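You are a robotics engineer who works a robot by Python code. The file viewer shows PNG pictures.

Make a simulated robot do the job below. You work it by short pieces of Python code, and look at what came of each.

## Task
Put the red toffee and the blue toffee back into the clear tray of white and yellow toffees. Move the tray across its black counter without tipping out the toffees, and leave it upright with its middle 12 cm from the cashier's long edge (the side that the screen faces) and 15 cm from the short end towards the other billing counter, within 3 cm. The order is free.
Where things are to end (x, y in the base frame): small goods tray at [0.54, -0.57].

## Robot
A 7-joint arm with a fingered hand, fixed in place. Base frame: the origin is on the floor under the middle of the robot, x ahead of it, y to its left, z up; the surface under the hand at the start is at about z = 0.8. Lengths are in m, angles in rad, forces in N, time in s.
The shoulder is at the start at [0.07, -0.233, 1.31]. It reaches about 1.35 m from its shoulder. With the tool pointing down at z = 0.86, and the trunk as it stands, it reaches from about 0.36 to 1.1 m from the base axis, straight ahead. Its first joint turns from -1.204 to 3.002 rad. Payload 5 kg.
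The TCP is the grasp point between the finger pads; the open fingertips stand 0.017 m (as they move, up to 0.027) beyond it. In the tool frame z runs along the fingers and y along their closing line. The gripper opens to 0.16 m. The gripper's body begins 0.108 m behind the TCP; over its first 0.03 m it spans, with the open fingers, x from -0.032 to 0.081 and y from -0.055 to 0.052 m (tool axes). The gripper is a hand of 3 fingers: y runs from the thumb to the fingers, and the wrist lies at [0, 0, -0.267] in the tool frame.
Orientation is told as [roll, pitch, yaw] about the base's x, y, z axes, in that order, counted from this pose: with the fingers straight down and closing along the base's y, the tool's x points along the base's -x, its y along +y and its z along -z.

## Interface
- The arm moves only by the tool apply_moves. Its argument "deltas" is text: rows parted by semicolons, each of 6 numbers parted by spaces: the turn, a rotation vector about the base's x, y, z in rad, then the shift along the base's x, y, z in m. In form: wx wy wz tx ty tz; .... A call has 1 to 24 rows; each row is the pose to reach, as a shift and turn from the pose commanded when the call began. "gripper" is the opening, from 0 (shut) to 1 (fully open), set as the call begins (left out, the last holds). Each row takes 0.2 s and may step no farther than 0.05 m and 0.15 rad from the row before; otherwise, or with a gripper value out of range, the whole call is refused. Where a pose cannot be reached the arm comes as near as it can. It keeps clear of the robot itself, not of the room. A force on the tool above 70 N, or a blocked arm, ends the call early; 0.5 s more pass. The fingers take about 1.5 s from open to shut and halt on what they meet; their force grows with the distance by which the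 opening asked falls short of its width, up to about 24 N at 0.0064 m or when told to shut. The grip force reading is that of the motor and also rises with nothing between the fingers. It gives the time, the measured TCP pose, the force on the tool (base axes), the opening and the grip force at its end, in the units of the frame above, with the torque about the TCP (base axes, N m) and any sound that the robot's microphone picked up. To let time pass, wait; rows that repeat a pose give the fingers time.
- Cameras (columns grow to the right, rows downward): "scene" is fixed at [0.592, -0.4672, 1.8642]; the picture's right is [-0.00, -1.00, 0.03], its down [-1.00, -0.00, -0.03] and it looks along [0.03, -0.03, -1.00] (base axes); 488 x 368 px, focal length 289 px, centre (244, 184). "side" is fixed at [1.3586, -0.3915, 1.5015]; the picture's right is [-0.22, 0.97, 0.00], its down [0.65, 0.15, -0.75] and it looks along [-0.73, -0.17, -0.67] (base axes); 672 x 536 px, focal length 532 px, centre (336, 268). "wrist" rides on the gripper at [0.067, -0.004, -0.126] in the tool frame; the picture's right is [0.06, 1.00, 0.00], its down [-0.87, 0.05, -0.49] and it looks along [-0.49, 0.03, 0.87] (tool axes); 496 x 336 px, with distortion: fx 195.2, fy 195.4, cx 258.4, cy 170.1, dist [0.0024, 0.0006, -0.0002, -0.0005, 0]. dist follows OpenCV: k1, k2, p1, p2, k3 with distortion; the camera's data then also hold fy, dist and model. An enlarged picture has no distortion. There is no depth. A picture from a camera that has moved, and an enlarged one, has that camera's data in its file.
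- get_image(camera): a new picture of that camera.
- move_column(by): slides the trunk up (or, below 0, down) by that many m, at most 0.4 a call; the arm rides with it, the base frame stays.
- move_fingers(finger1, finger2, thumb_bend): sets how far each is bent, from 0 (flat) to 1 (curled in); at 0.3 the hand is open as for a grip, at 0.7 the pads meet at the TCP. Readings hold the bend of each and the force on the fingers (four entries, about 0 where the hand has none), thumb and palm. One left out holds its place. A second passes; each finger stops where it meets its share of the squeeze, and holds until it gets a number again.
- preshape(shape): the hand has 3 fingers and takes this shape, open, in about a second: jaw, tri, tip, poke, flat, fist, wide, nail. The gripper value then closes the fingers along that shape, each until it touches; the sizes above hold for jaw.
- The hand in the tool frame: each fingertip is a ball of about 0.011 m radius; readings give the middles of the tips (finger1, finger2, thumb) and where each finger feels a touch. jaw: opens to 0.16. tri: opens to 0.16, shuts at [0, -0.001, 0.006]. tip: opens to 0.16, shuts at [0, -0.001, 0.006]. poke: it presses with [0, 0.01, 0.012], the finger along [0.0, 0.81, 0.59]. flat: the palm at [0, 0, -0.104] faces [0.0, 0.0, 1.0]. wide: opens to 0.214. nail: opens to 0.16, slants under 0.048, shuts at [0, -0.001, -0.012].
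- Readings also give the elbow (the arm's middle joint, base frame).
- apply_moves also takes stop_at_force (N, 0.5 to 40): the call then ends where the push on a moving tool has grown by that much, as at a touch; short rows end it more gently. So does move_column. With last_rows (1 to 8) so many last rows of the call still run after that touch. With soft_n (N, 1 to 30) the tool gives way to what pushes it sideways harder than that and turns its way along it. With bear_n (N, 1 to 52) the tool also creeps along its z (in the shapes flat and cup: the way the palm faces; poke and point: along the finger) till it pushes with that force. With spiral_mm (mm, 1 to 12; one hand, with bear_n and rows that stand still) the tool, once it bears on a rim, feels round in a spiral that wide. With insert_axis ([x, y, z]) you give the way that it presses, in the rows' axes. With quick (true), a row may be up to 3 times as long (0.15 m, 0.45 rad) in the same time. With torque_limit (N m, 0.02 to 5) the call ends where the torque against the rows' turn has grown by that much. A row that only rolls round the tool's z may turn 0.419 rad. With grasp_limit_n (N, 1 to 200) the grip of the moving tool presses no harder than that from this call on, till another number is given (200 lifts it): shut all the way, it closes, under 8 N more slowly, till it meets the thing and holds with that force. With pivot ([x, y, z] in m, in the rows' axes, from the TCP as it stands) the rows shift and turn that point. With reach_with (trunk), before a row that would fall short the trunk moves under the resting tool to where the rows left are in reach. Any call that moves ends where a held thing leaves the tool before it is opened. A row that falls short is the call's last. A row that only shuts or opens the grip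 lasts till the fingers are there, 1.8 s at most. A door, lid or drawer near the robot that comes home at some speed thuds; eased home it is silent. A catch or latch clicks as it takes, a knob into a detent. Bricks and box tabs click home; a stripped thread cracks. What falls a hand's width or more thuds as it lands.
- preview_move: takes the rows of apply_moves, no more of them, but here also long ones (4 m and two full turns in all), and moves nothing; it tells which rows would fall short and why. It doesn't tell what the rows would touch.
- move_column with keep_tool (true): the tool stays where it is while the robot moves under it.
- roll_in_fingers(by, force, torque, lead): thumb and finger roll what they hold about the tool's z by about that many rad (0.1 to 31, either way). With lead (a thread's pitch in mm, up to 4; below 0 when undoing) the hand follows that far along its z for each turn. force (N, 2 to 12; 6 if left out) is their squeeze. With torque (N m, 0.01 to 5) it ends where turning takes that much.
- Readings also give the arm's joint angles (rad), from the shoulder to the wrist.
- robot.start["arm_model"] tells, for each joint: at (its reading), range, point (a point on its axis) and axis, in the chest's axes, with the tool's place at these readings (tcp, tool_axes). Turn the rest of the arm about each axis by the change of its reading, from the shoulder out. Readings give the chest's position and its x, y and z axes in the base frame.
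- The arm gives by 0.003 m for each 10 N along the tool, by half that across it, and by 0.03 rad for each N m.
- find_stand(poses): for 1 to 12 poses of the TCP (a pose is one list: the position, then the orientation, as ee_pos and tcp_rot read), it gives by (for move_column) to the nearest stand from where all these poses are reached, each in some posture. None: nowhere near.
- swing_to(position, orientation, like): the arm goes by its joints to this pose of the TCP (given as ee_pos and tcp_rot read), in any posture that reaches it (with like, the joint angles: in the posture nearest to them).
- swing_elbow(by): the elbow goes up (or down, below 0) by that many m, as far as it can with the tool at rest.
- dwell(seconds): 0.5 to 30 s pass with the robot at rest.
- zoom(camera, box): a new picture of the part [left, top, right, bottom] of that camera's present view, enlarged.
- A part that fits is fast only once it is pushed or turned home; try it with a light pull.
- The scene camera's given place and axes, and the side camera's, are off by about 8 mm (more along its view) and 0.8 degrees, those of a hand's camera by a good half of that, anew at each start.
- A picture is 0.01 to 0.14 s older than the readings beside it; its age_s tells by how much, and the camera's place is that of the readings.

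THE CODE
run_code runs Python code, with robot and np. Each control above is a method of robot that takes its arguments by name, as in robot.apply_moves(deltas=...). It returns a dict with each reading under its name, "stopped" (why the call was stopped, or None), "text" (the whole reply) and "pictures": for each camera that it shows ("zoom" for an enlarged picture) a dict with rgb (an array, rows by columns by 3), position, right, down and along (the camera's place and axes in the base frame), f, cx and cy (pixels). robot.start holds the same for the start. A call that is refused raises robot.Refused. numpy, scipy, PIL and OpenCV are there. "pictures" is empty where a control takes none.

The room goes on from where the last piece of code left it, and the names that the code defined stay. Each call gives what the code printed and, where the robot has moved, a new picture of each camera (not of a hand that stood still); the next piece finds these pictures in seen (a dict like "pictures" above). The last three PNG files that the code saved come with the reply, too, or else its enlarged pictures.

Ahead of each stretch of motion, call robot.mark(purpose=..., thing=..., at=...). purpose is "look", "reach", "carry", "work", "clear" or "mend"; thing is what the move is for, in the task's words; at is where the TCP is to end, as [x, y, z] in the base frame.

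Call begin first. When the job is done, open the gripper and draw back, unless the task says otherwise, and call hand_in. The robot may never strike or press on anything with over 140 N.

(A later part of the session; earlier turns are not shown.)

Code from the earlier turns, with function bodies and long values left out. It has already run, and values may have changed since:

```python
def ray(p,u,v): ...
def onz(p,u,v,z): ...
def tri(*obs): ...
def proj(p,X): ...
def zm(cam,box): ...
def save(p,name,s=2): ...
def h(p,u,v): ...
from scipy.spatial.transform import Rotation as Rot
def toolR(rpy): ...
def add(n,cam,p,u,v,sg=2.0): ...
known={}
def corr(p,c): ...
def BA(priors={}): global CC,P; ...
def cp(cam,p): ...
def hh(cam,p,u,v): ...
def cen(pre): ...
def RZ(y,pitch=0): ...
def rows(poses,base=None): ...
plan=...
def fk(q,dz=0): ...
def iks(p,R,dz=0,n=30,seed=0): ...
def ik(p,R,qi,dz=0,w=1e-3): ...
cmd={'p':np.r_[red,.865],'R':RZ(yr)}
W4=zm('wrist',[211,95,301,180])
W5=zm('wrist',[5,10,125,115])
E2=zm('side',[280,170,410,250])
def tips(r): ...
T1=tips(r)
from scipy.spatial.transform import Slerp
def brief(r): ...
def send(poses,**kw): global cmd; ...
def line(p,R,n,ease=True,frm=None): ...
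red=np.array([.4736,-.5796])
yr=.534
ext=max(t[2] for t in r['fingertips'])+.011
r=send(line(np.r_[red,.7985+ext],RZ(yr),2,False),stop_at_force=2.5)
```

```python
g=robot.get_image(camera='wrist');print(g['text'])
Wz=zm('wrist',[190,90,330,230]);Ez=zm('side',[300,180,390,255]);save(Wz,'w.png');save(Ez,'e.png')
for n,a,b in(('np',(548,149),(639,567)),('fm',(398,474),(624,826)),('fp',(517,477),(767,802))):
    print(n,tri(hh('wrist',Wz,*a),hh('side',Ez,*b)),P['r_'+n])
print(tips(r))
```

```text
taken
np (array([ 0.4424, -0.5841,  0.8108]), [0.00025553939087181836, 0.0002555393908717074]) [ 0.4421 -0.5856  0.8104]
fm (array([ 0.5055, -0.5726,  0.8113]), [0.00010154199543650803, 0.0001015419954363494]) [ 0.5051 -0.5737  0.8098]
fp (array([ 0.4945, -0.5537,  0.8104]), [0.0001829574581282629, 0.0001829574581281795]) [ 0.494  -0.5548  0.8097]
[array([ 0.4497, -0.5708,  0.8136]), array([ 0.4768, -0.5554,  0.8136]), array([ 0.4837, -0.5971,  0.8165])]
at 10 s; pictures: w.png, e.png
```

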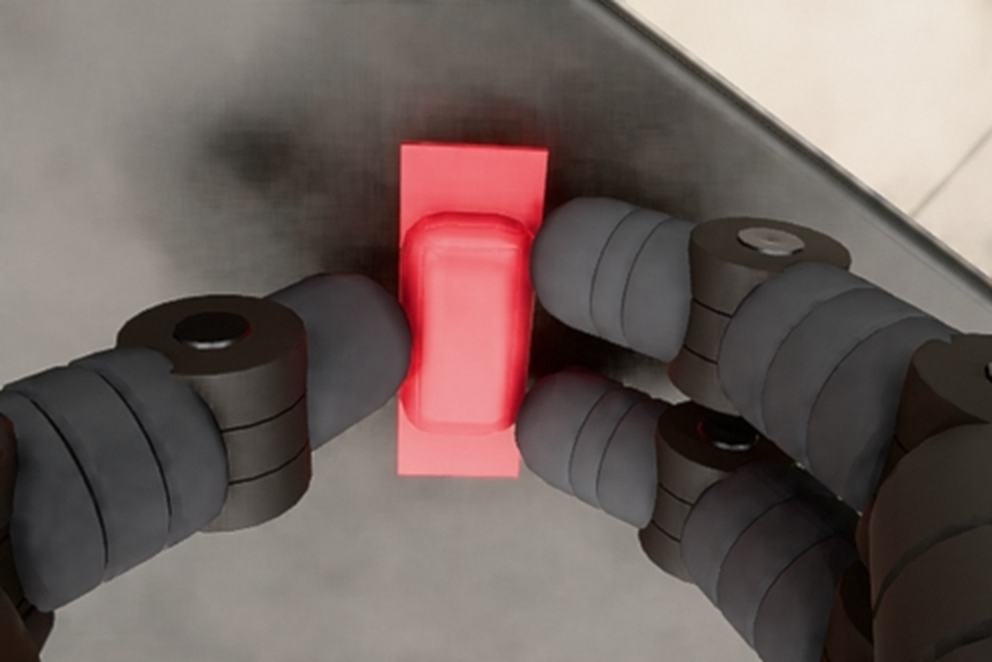

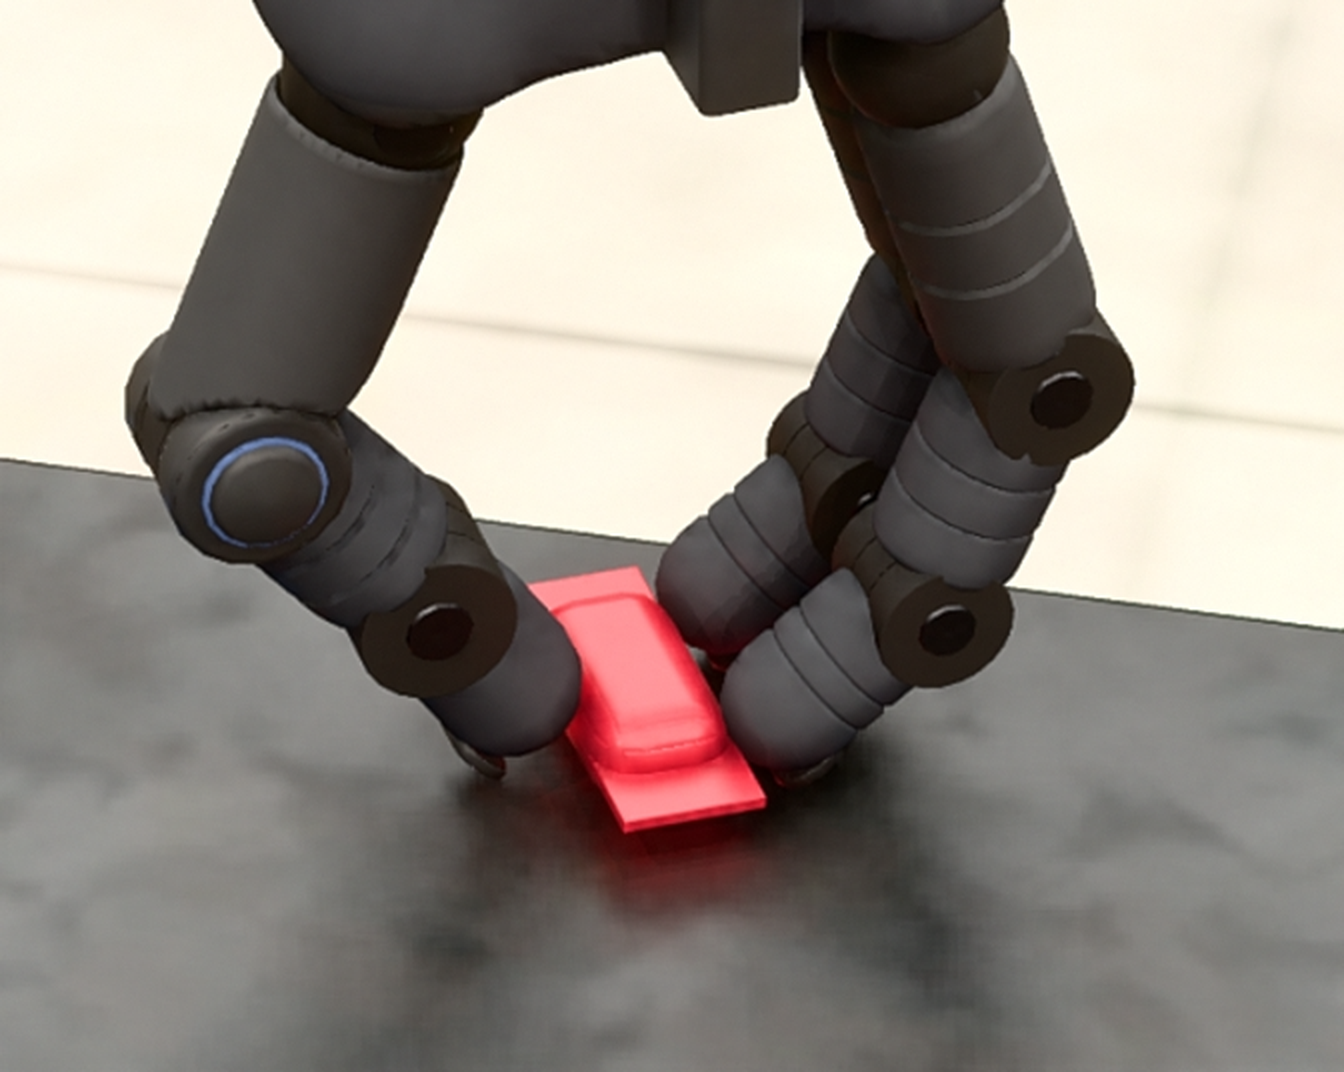

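```python
robot.mark(purpose='carry',thing='red toffee',at=[.93,-.479,.824])
r=robot.move_column(by=.10);print(r['text'])
cmd={'p':np.array(r['ee_pos']),'R':RZ(yr)}
Wz=zm('wrist',[190,90,330,230]);Ez=zm('side',[290,120,400,215]);save(Wz,'w.png');save(Ez,'e.png')
```

```text
time: 11.7
ee_pos: [0.4741, -0.5796, 0.8683]
tcp_rot: [-0.001, -0.001, 0.531]
ft_force: [-0.5, -0.3, -0.5]
ft_torque: [-0.01, 0.0, -0.01]
grip_width: 0.0337
grasp_force: 0.0
shape: jaw
bend: [0.62, 0.62, 0.61]
finger forces: [0.1, 0.0, 0.1, 0.0, 0.1, 0.0]
fingertips: [[0.0148, 0.0271, 0.0061], [-0.015, 0.0271, 0.0066], [0.0001, -0.0287, 0.0048]]
joint angles: [1.154, 1.539, -1.442, 2.14, -1.333, -0.171, 0.049]
elbow: [0.1227, -0.7921, 1.3372]
trunk travel left (down, up): [-0.745, 0.195]
chest position: [0.0026, -0.0083, 1.3567]
chest axes: [[1.0, 0.0, -0.0023], [0.0, 1.0, 0.0066], [0.0023, -0.0066, 1.0]]
stopped: the held thing left the tool; the commanded pose is now the measured one
at 12 s; pictures: scene, wrist, side, w.png, e.png
```

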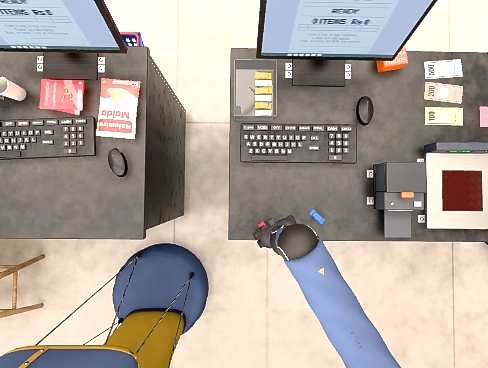

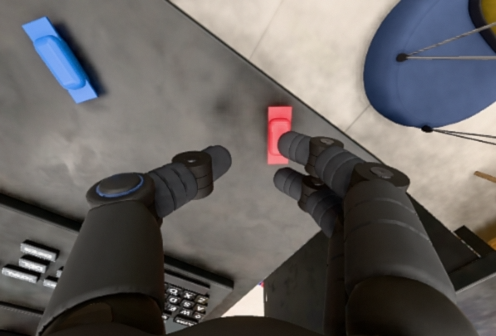

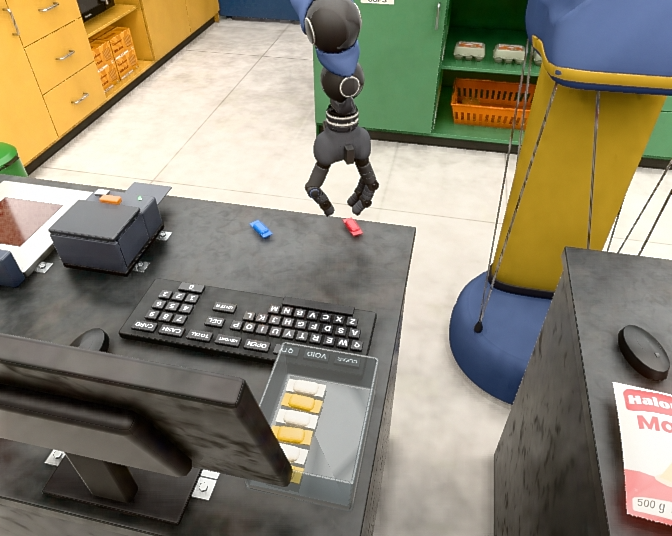

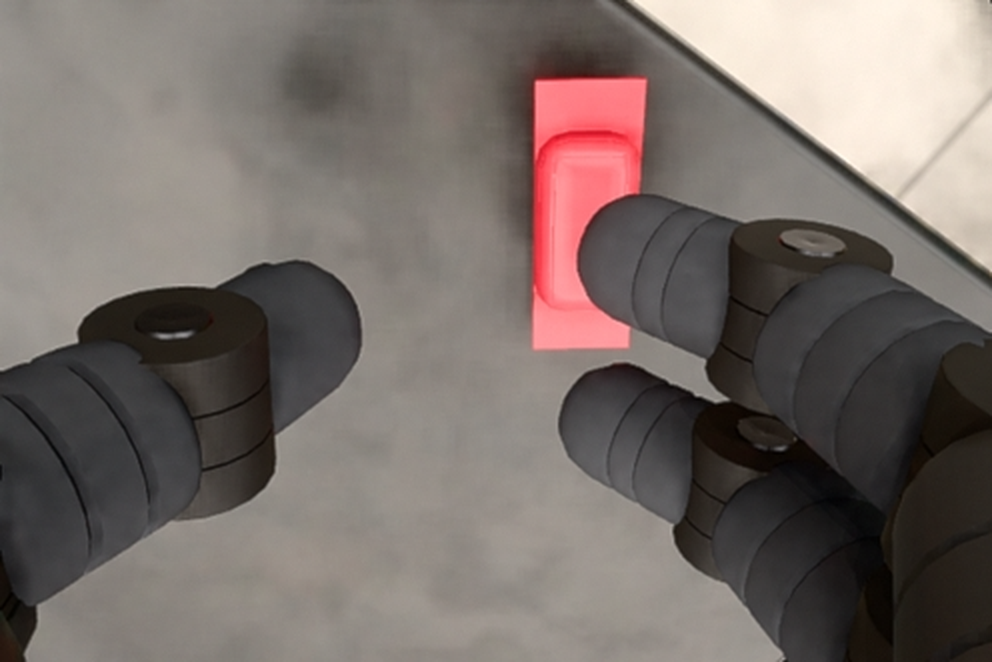

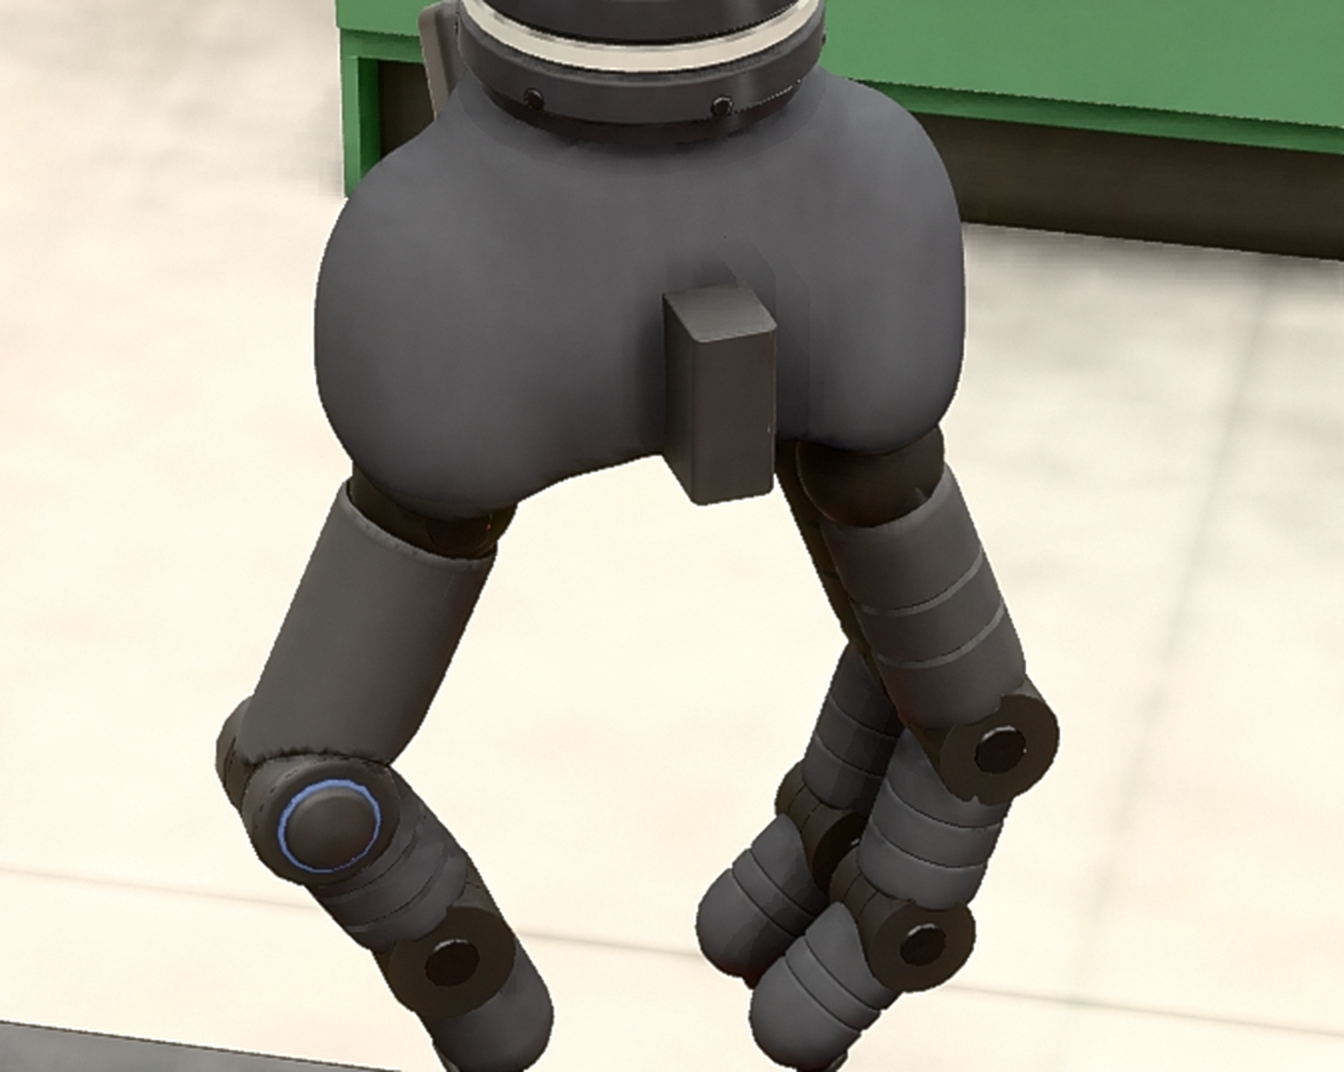

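```python
q={n:onz(*hh('wrist',Wz,*uv),.8101) for n,uv in(('nm',(535,79)),('np',(647,78)),('fp',(630,348)),('fm',(533,350)))}
for n in q:P['r2_'+n]=q[n]
print(q,cen('r2'))
robot.mark(purpose='mend',thing='red toffee',at=[float(cen('r2')[0][0]),float(cen('r2')[0][1]),.812])
r=robot.preshape(shape='nail');brief(r)
Ez=zm('side',[280,150,410,250]);save(Ez,'e.png')
```

```text
{'nm': array([ 0.4423, -0.5857,  0.8101]), 'np': array([ 0.4298, -0.5674,  0.8101]), 'fp': array([ 0.4791, -0.5328,  0.8101]), 'fm': array([ 0.492 , -0.5511,  0.8101])} (array([ 0.4608, -0.5592,  0.8101]), np.float64(0.6089177446483205), np.float64(0.06038793002744361), np.float64(0.022235412722273935))
t 12.6 stop None pos [0.4736, -0.5792, 0.8688] rot [-0.001, -0.001, 0.531] F [-0.6, 0.9, 0.4] T [-0.01, -0.01, -0.03] w 0.1598 gf 0.0
   tips [[0.015, 0.0862, 0.0077], [-0.014, 0.0883, 0.0074], [-0.0004, -0.0893, 0.0059]] ff [0.1, 0.0, 0.1, 0.0, 0.0, 0.0] q [1.154, 1.539, -1.442, 2.14, -1.333, -0.171, 0.049]
at 13 s; pictures: scene, wrist, side, e.png
```

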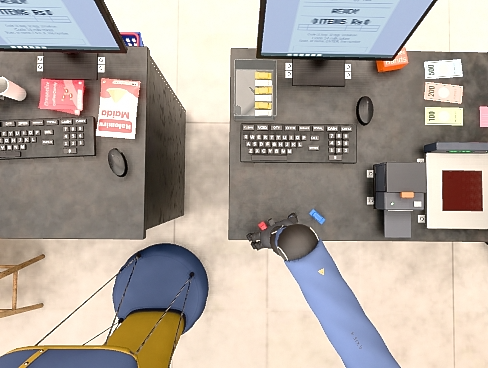

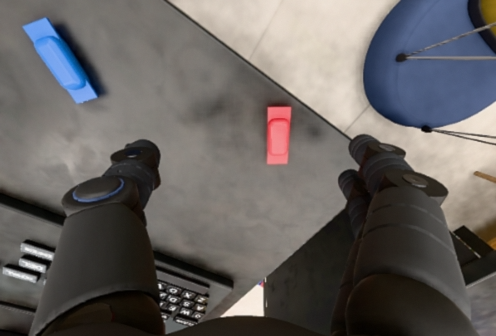

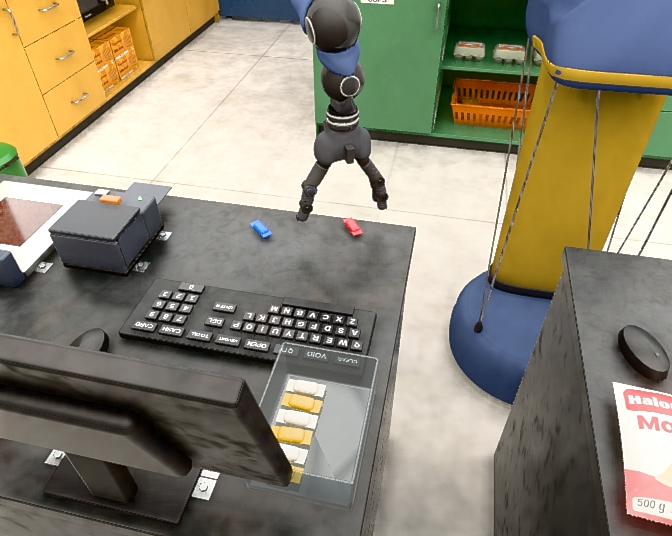

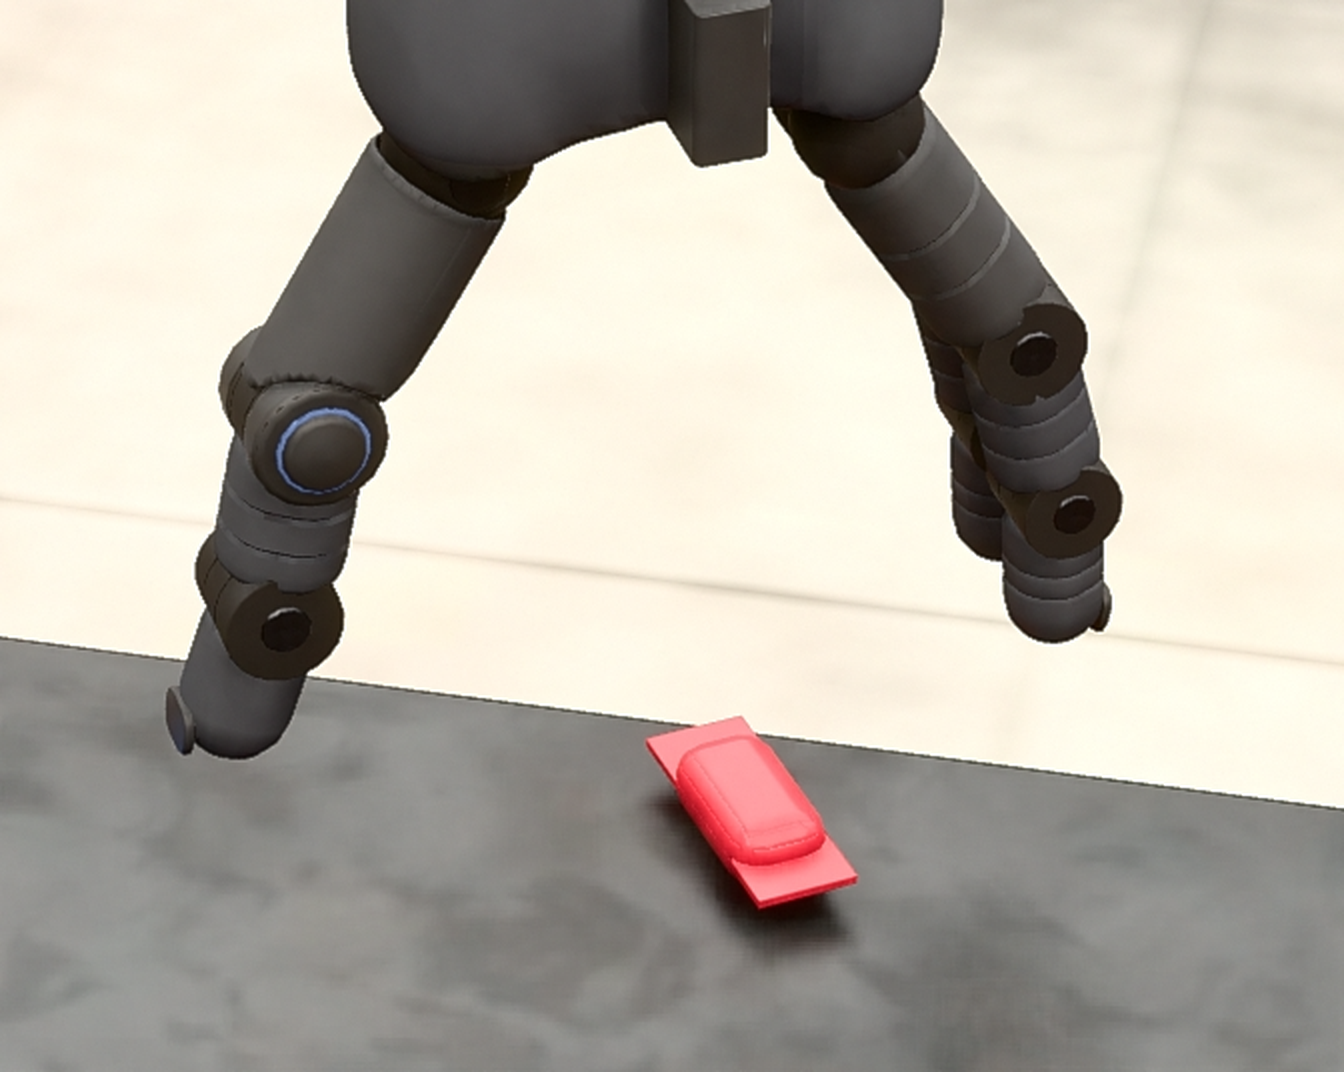

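```python
red=cen('r2')[0][:2];yr=cen('r2')[1]
r=send(line(np.r_[red,.842],RZ(yr),10),gripper=.21)
print(tips(r))
Wz=zm('wrist',[190,90,330,230]);Ez=zm('side',[300,165,405,255]);save(Wz,'w.png');save(Ez,'e.png')
```

```text
t 15.1 stop None pos [0.4593, -0.5583, 0.8424] rot [-0.001, 0.0, 0.602] F [0.3, -1.3, -0.8] T [0.02, -0.01, -0.02] w 0.0414 gf 5.0
   tips [[0.0153, 0.0273, -0.0124], [-0.0147, 0.026, -0.0116], [0.0, -0.034, -0.0105]] ff [0.0, 0.0, 0.0, 0.0, 0.0, 0.1] q [1.11, 1.522, -1.466, 2.166, -1.286, -0.222, 0.01]
[array([ 0.4312, -0.5445,  0.8548]), array([ 0.4567, -0.5285,  0.854 ]), array([ 0.4785, -0.5863,  0.8529])]
at 15 s; pictures: scene, wrist, side, w.png, e.png
```

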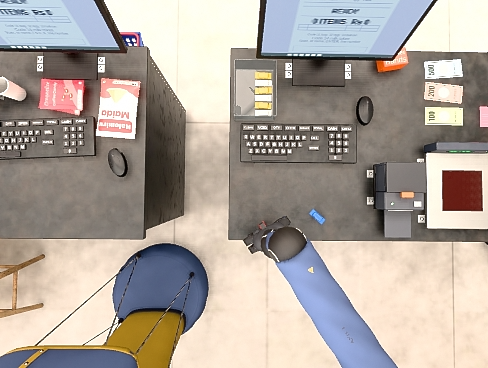

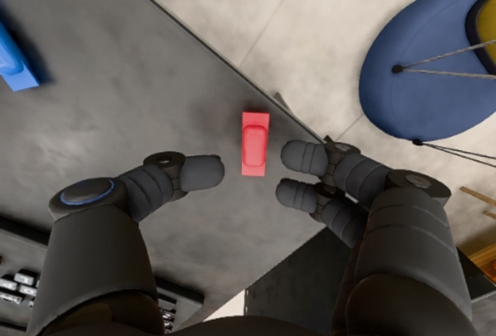

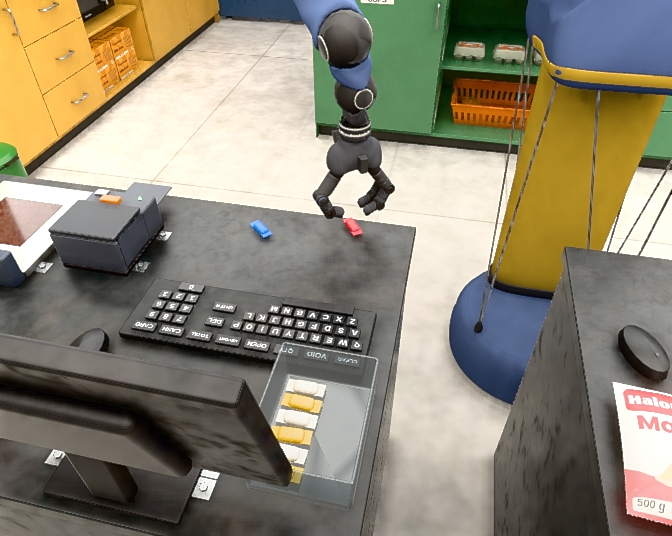

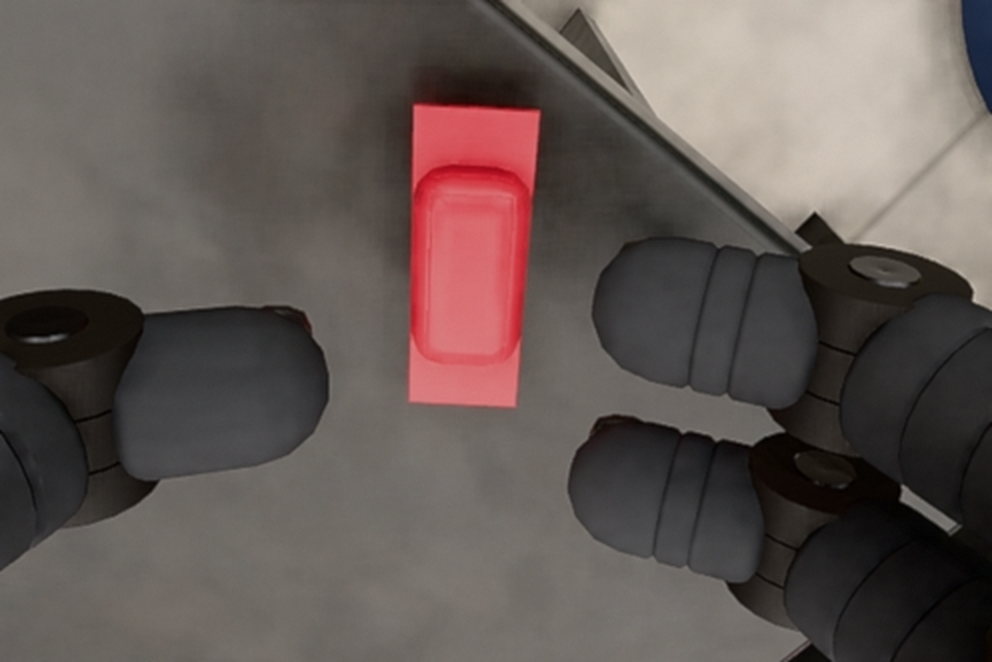

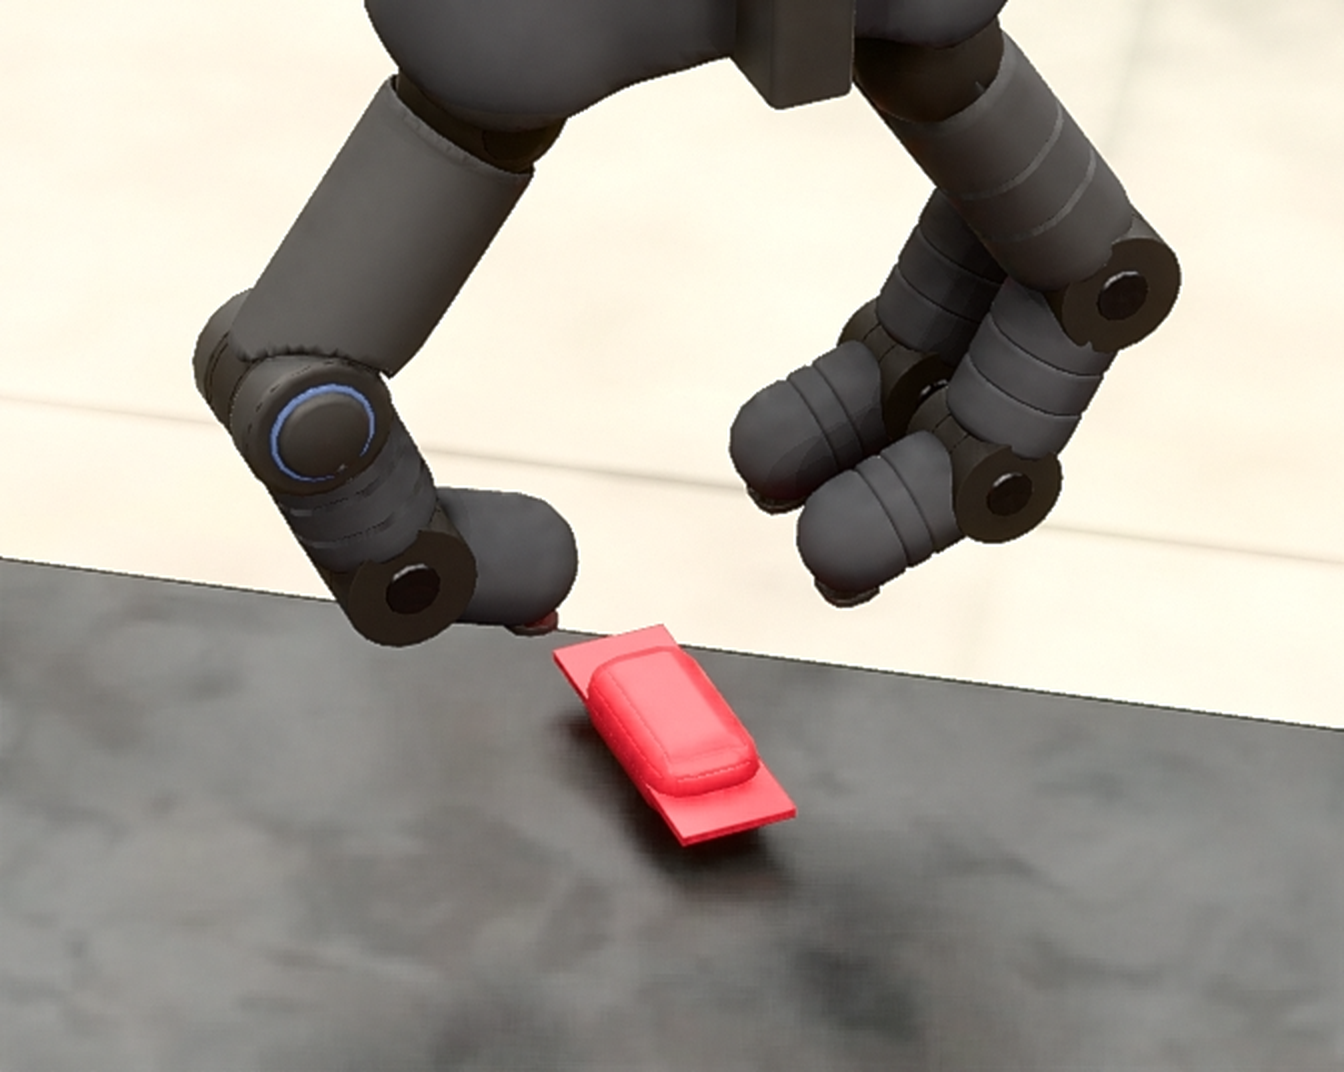

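```python
off=np.array([-np.sin(yr),np.cos(yr)])*0.001
r=send(line(np.r_[red+off+[.001,-.0005],.807],RZ(yr),4))
r=send([(cmd['p'],cmd['R'])]*2,bear_n=3)
print(r['text']);print(tips(r))
Wz=zm('wrist',[190,90,330,230]);Ez=zm('side',[300,175,405,260]);save(Wz,'w.png');save(Ez,'e.png')
```

```text
t 16.4 stop None pos [0.4591, -0.5593, 0.808] rot [0.001, 0.001, 0.602] F [0.1, -1.2, 0.3] T [-0.03, 0.0, 0.02] w 0.0329 gf 0.1
   tips [[0.015, 0.0264, -0.0114], [-0.0154, 0.0269, -0.012], [-0.0003, -0.0284, -0.013]] ff [0.0, 0.0, 0.1, 0.1, 0.0, 0.0] q [1.061, 1.501, -1.492, 2.133, -1.222, -0.26, -0.017]
t 17.1 stop None pos [0.4594, -0.5584, 0.8055] rot [0.001, 0.0, 0.602] F [-0.3, 0.5, 1.1] T [-0.02, 0.03, 0.01] w 0.0329 gf 0.0
   tips [[0.015, 0.0264, -0.0114], [-0.0154, 0.0269, -0.012], [-0.0003, -0.0284, -0.013]] ff [0.1, 0.0, 0.0, 0.0, 0.0, 0.1] q [1.059, 1.501, -1.492, 2.131, -1.216, -0.262, -0.017]
time: 17.1
ee_pos: [0.4594, -0.5584, 0.8055]
tcp_rot: [0.001, 0.0, 0.602]
ft_force: [-0.3, 0.5, 1.1]
mean force: [0.4, -0.03, 0.14]
ft_torque: [-0.02, 0.03, 0.01]
grip_width: 0.0329
grasp_force: 0.0
shape: nail
bend: [0.67, 0.67, 0.52]
finger forces: [0.1, 0.0, 0.0, 0.0, 0.0, 0.1]
fingertips: [[0.015, 0.0264, -0.0114], [-0.0154, 0.0269, -0.012], [-0.0003, -0.0284, -0.013]]
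joint angles: [1.059, 1.501, -1.492, 2.131, -1.216, -0.262, -0.017]
elbow: [0.1376, -0.7896, 1.3214]
joints allow a turn about the tool's z of: [2.967, -2.967]
trunk travel left (down, up): [-0.745, 0.195]
chest position: [0.0034, -0.0079, 1.3555]
chest axes: [[1.0, 0.0, -0.0022], [0.0, 1.0, 0.0061], [0.0022, -0.0061, 1.0]]
[array([ 0.4321, -0.5451,  0.8169]), array([ 0.4569, -0.5275,  0.8175]), array([ 0.4757, -0.5816,  0.8185])]
at 17 s; pictures: scene, wrist, side, w.png, e.png
```

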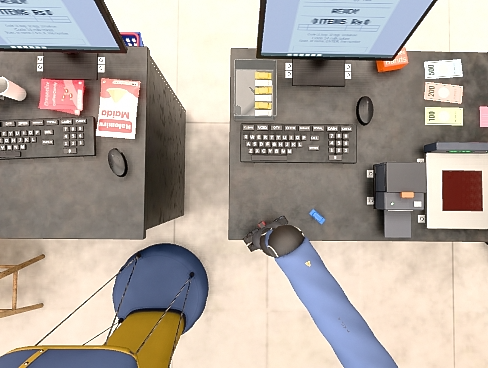

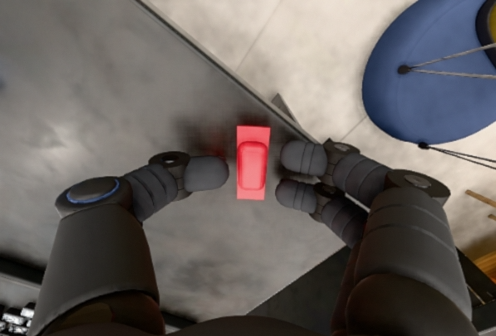

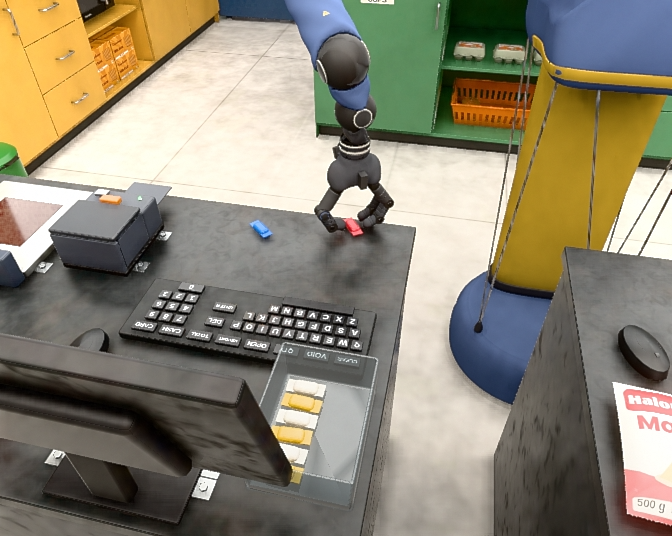

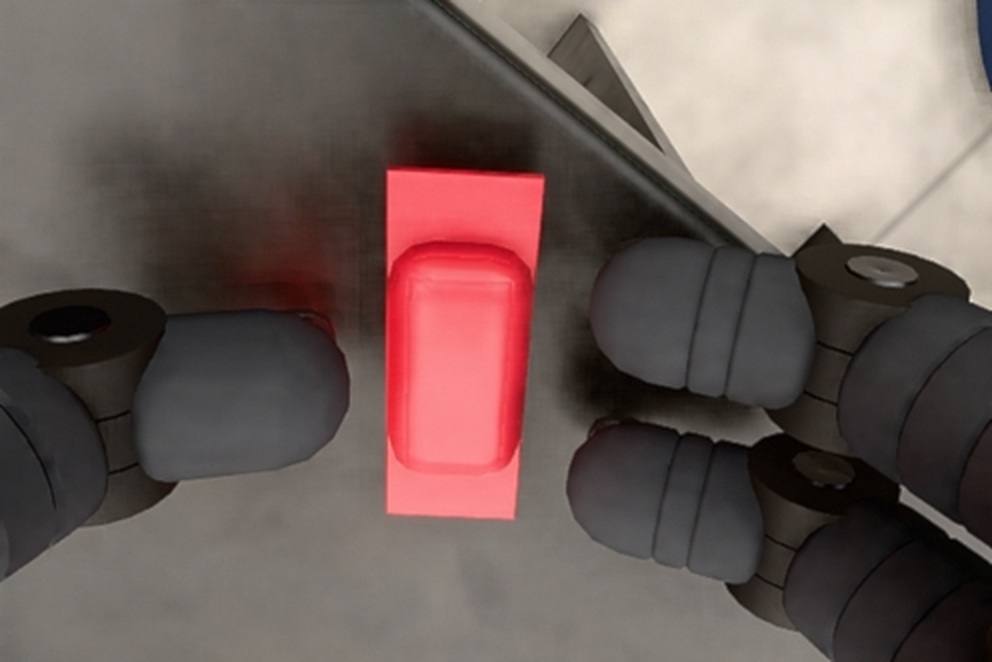

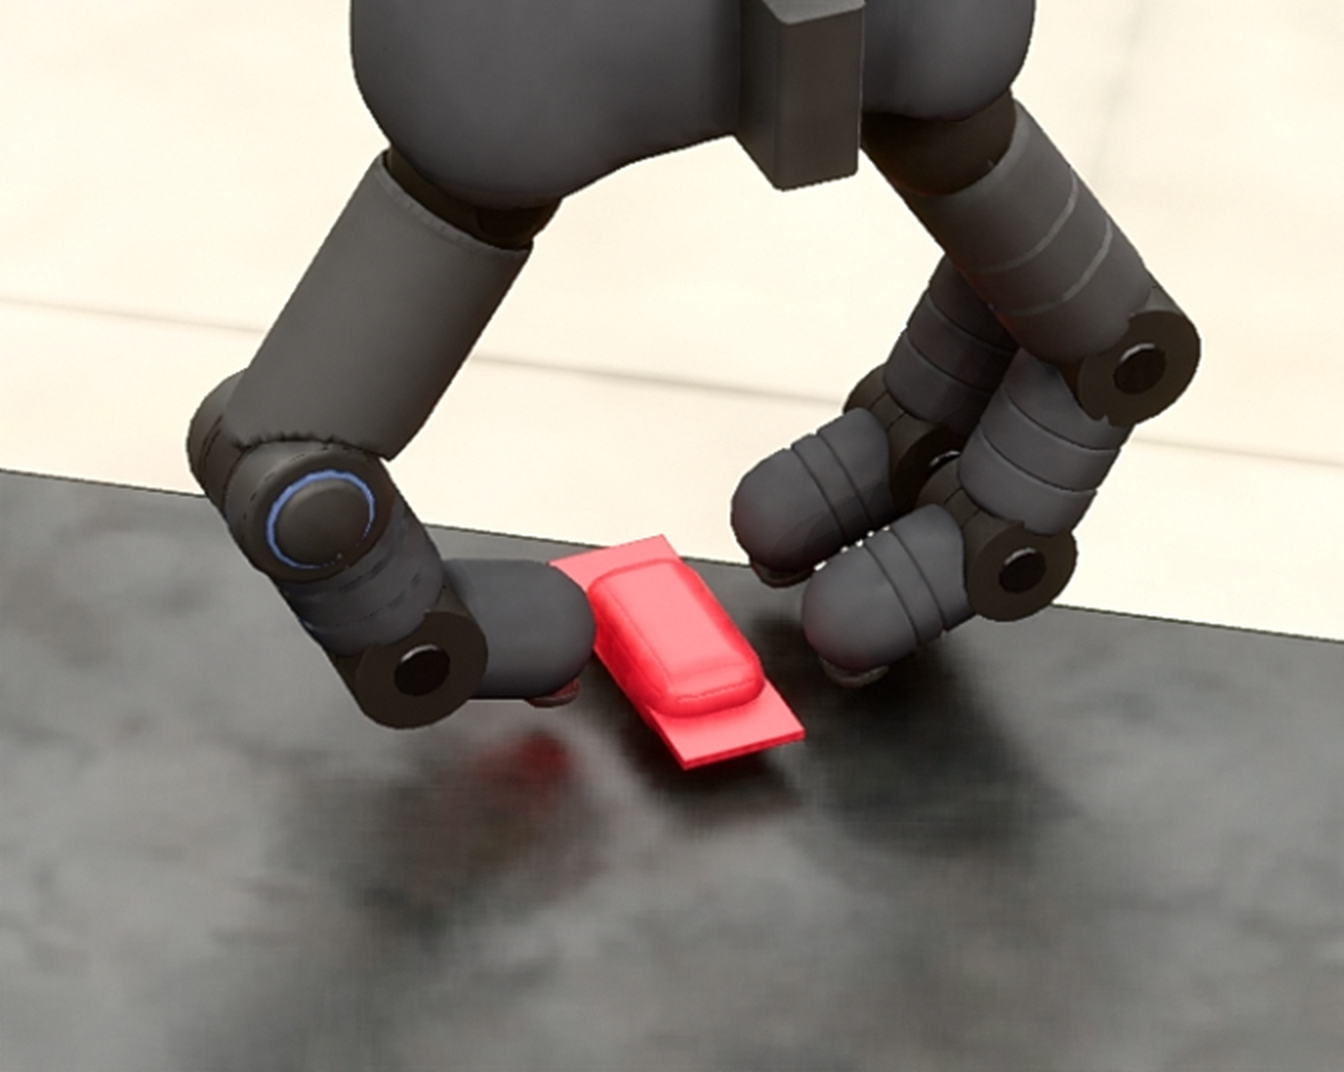

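```python
r=send([(cmd['p'],cmd['R'])]*6,bear_n=3)
print(r['text']);print(tips(r))
Ez=zm('side',[300,175,405,260]);save(Ez,'e.png')
```

```text
t 18.6 stop None pos [0.4589, -0.5583, 0.8008] rot [0.001, 0.0, 0.602] F [0.0, -0.1, -0.3] T [0.02, -0.03, -0.02] w 0.0329 gf 0.1
   tips [[0.015, 0.0264, -0.0114], [-0.0154, 0.0269, -0.012], [-0.0003, -0.0284, -0.013]] ff [0.1, 0.1, 0.1, 0.0, 0.0, 0.0] q [1.051, 1.496, -1.496, 2.126, -1.206, -0.267, -0.023]
time: 18.6
ee_pos: [0.4589, -0.5583, 0.8008]
tcp_rot: [0.001, 0.0, 0.602]
ft_force: [0.0, -0.1, -0.3]
mean force: [0.26, 0.08, -0.04]
ft_torque: [0.02, -0.03, -0.02]
grip_width: 0.0329
grasp_force: 0.1
shape: nail
bend: [0.67, 0.67, 0.52]
finger forces: [0.1, 0.1, 0.1, 0.0, 0.0, 0.0]
fingertips: [[0.015, 0.0264, -0.0114], [-0.0154, 0.0269, -0.012], [-0.0003, -0.0284, -0.013]]
joint angles: [1.051, 1.496, -1.496, 2.126, -1.206, -0.267, -0.023]
elbow: [0.1404, -0.7897, 1.3201]
joints allow a turn about the tool's z of: [2.967, -2.967]
trunk travel left (down, up): [-0.745, 0.195]
chest position: [0.0034, -0.0079, 1.3555]
chest axes: [[1.0, 0.0, -0.0022], [0.0, 1.0, 0.0061], [0.0022, -0.0061, 1.0]]
[array([ 0.4316, -0.545 ,  0.8122]), array([ 0.4564, -0.5274,  0.8128]), array([ 0.4752, -0.5815,  0.8138])]
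at 19 s; pictures: scene, wrist, side, e.png
```

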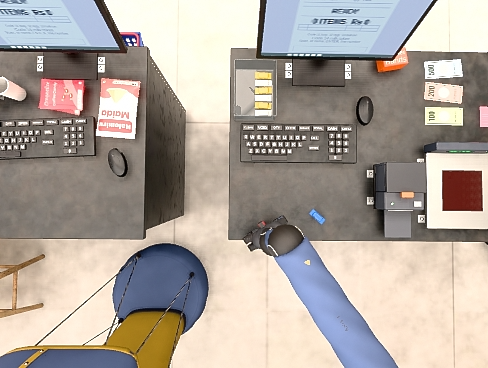

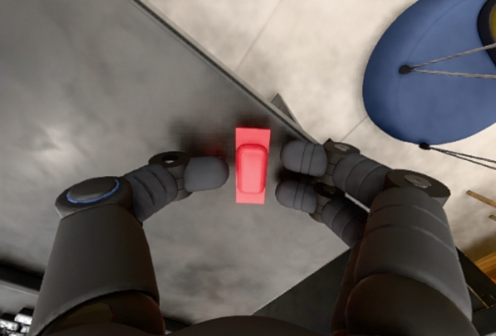

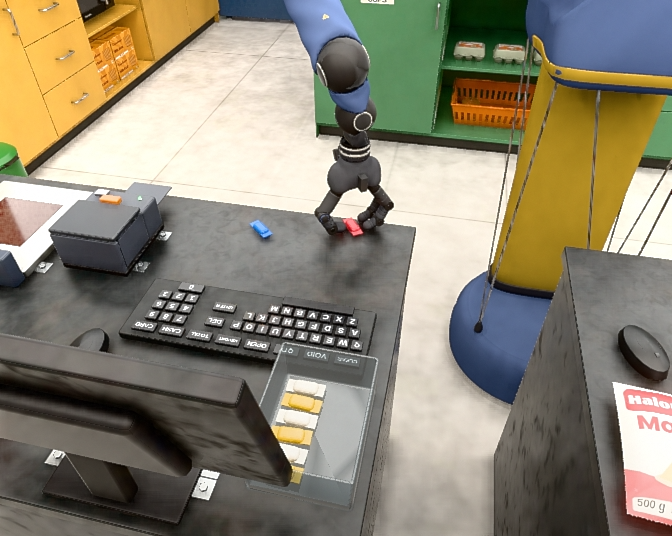

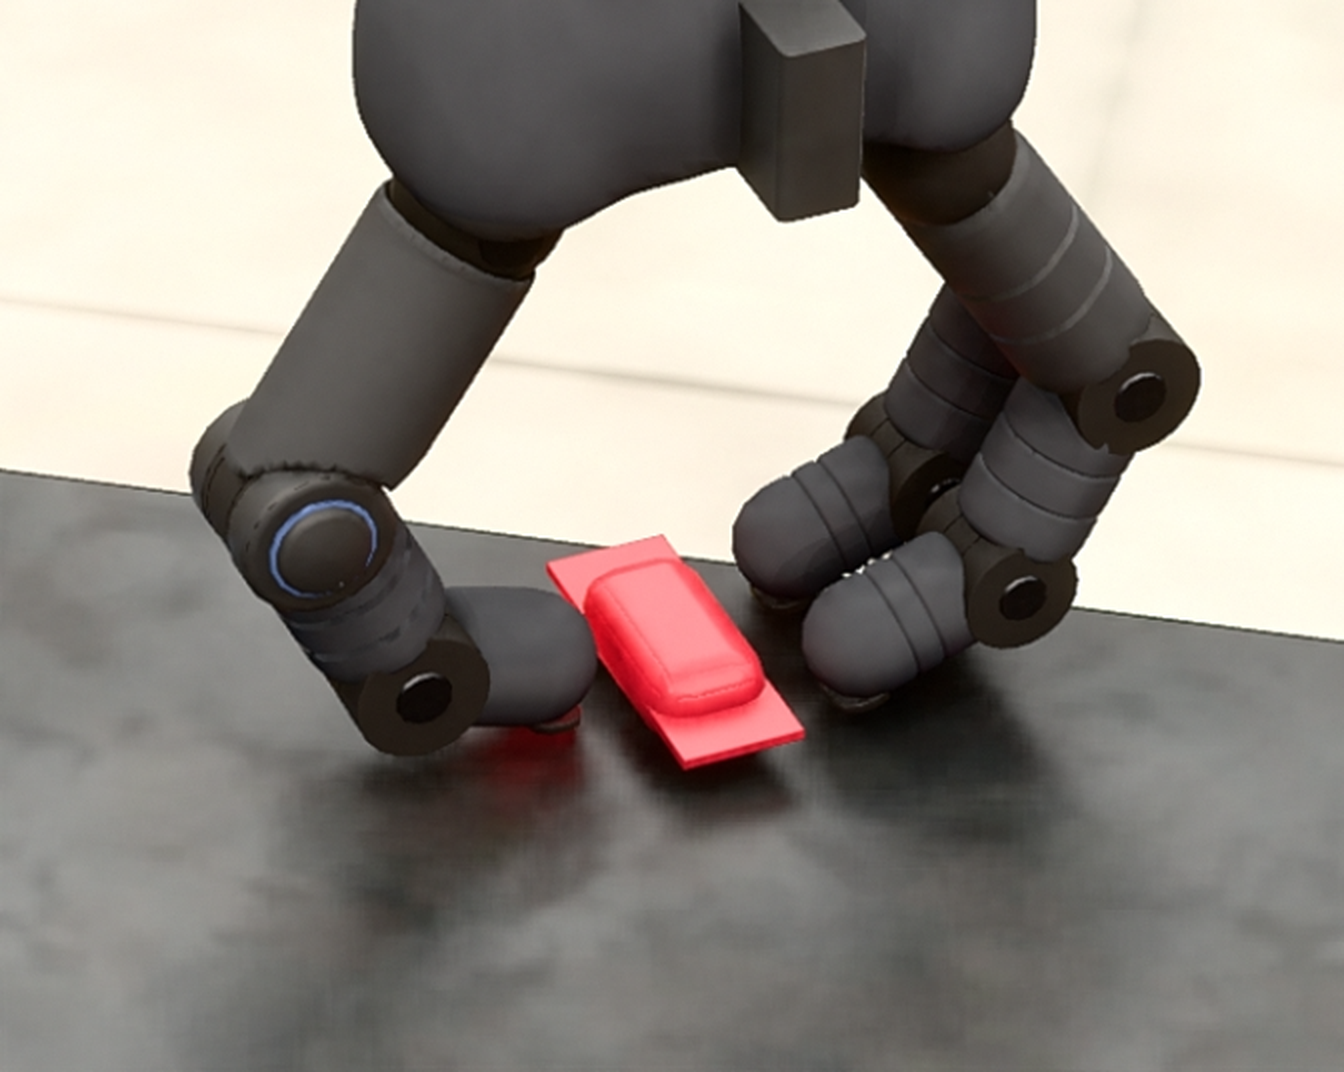

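```python
r=send([(cmd['p'],cmd['R'])]*5,bear_n=3)
print(r['text']);print(tips(r))
Ez=zm('side',[300,175,405,260]);save(Ez,'e.png')
```

```text
t 20.1 stop None pos [0.4594, -0.558, 0.7979] rot [0.001, 0.0, 0.602] F [0.8, -0.5, 1.0] T [0.0, 0.02, 0.02] w 0.0335 gf 0.1
   tips [[0.015, 0.0264, -0.0114], [-0.0154, 0.0269, -0.012], [-0.0001, -0.0286, -0.0141]] ff [0.7, 0.5, 0.0, 0.1, 0.2, 0.0] q [1.047, 1.494, -1.497, 2.122, -1.203, -0.269, -0.024]
time: 20.1
ee_pos: [0.4594, -0.558, 0.7979]
tcp_rot: [0.001, 0.0, 0.602]
ft_force: [0.8, -0.5, 1.0]
mean force: [-0.7, 0.37, 1.88]
ft_torque: [0.0, 0.02, 0.02]
grip_width: 0.0335
grasp_force: 0.1
shape: nail
bend: [0.67, 0.67, 0.52]
finger forces: [0.7, 0.5, 0.0, 0.1, 0.2, 0.0]
fingertips: [[0.015, 0.0264, -0.0114], [-0.0154, 0.0269, -0.012], [-0.0001, -0.0286, -0.0141]]
touch: [[0.015, 0.0212, -0.0004], [-0.0148, 0.0217, -0.0009], -]
joint angles: [1.047, 1.494, -1.497, 2.122, -1.203, -0.269, -0.024]
elbow: [0.1393, -0.7898, 1.3179]
joints allow a turn about the tool's z of: [2.967, -2.967]
trunk travel left (down, up): [-0.745, 0.195]
chest position: [0.0031, -0.0076, 1.3555]
chest axes: [[1.0, 0.0, -0.002], [0.0001, 1.0, 0.0059], [0.002, -0.0059, 1.0]]
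[array([ 0.4321, -0.5447,  0.8093]), array([ 0.4569, -0.5271,  0.8099]), array([ 0.4757, -0.5815,  0.812 ])]
at 20 s; pictures: scene, wrist, side, e.png
```

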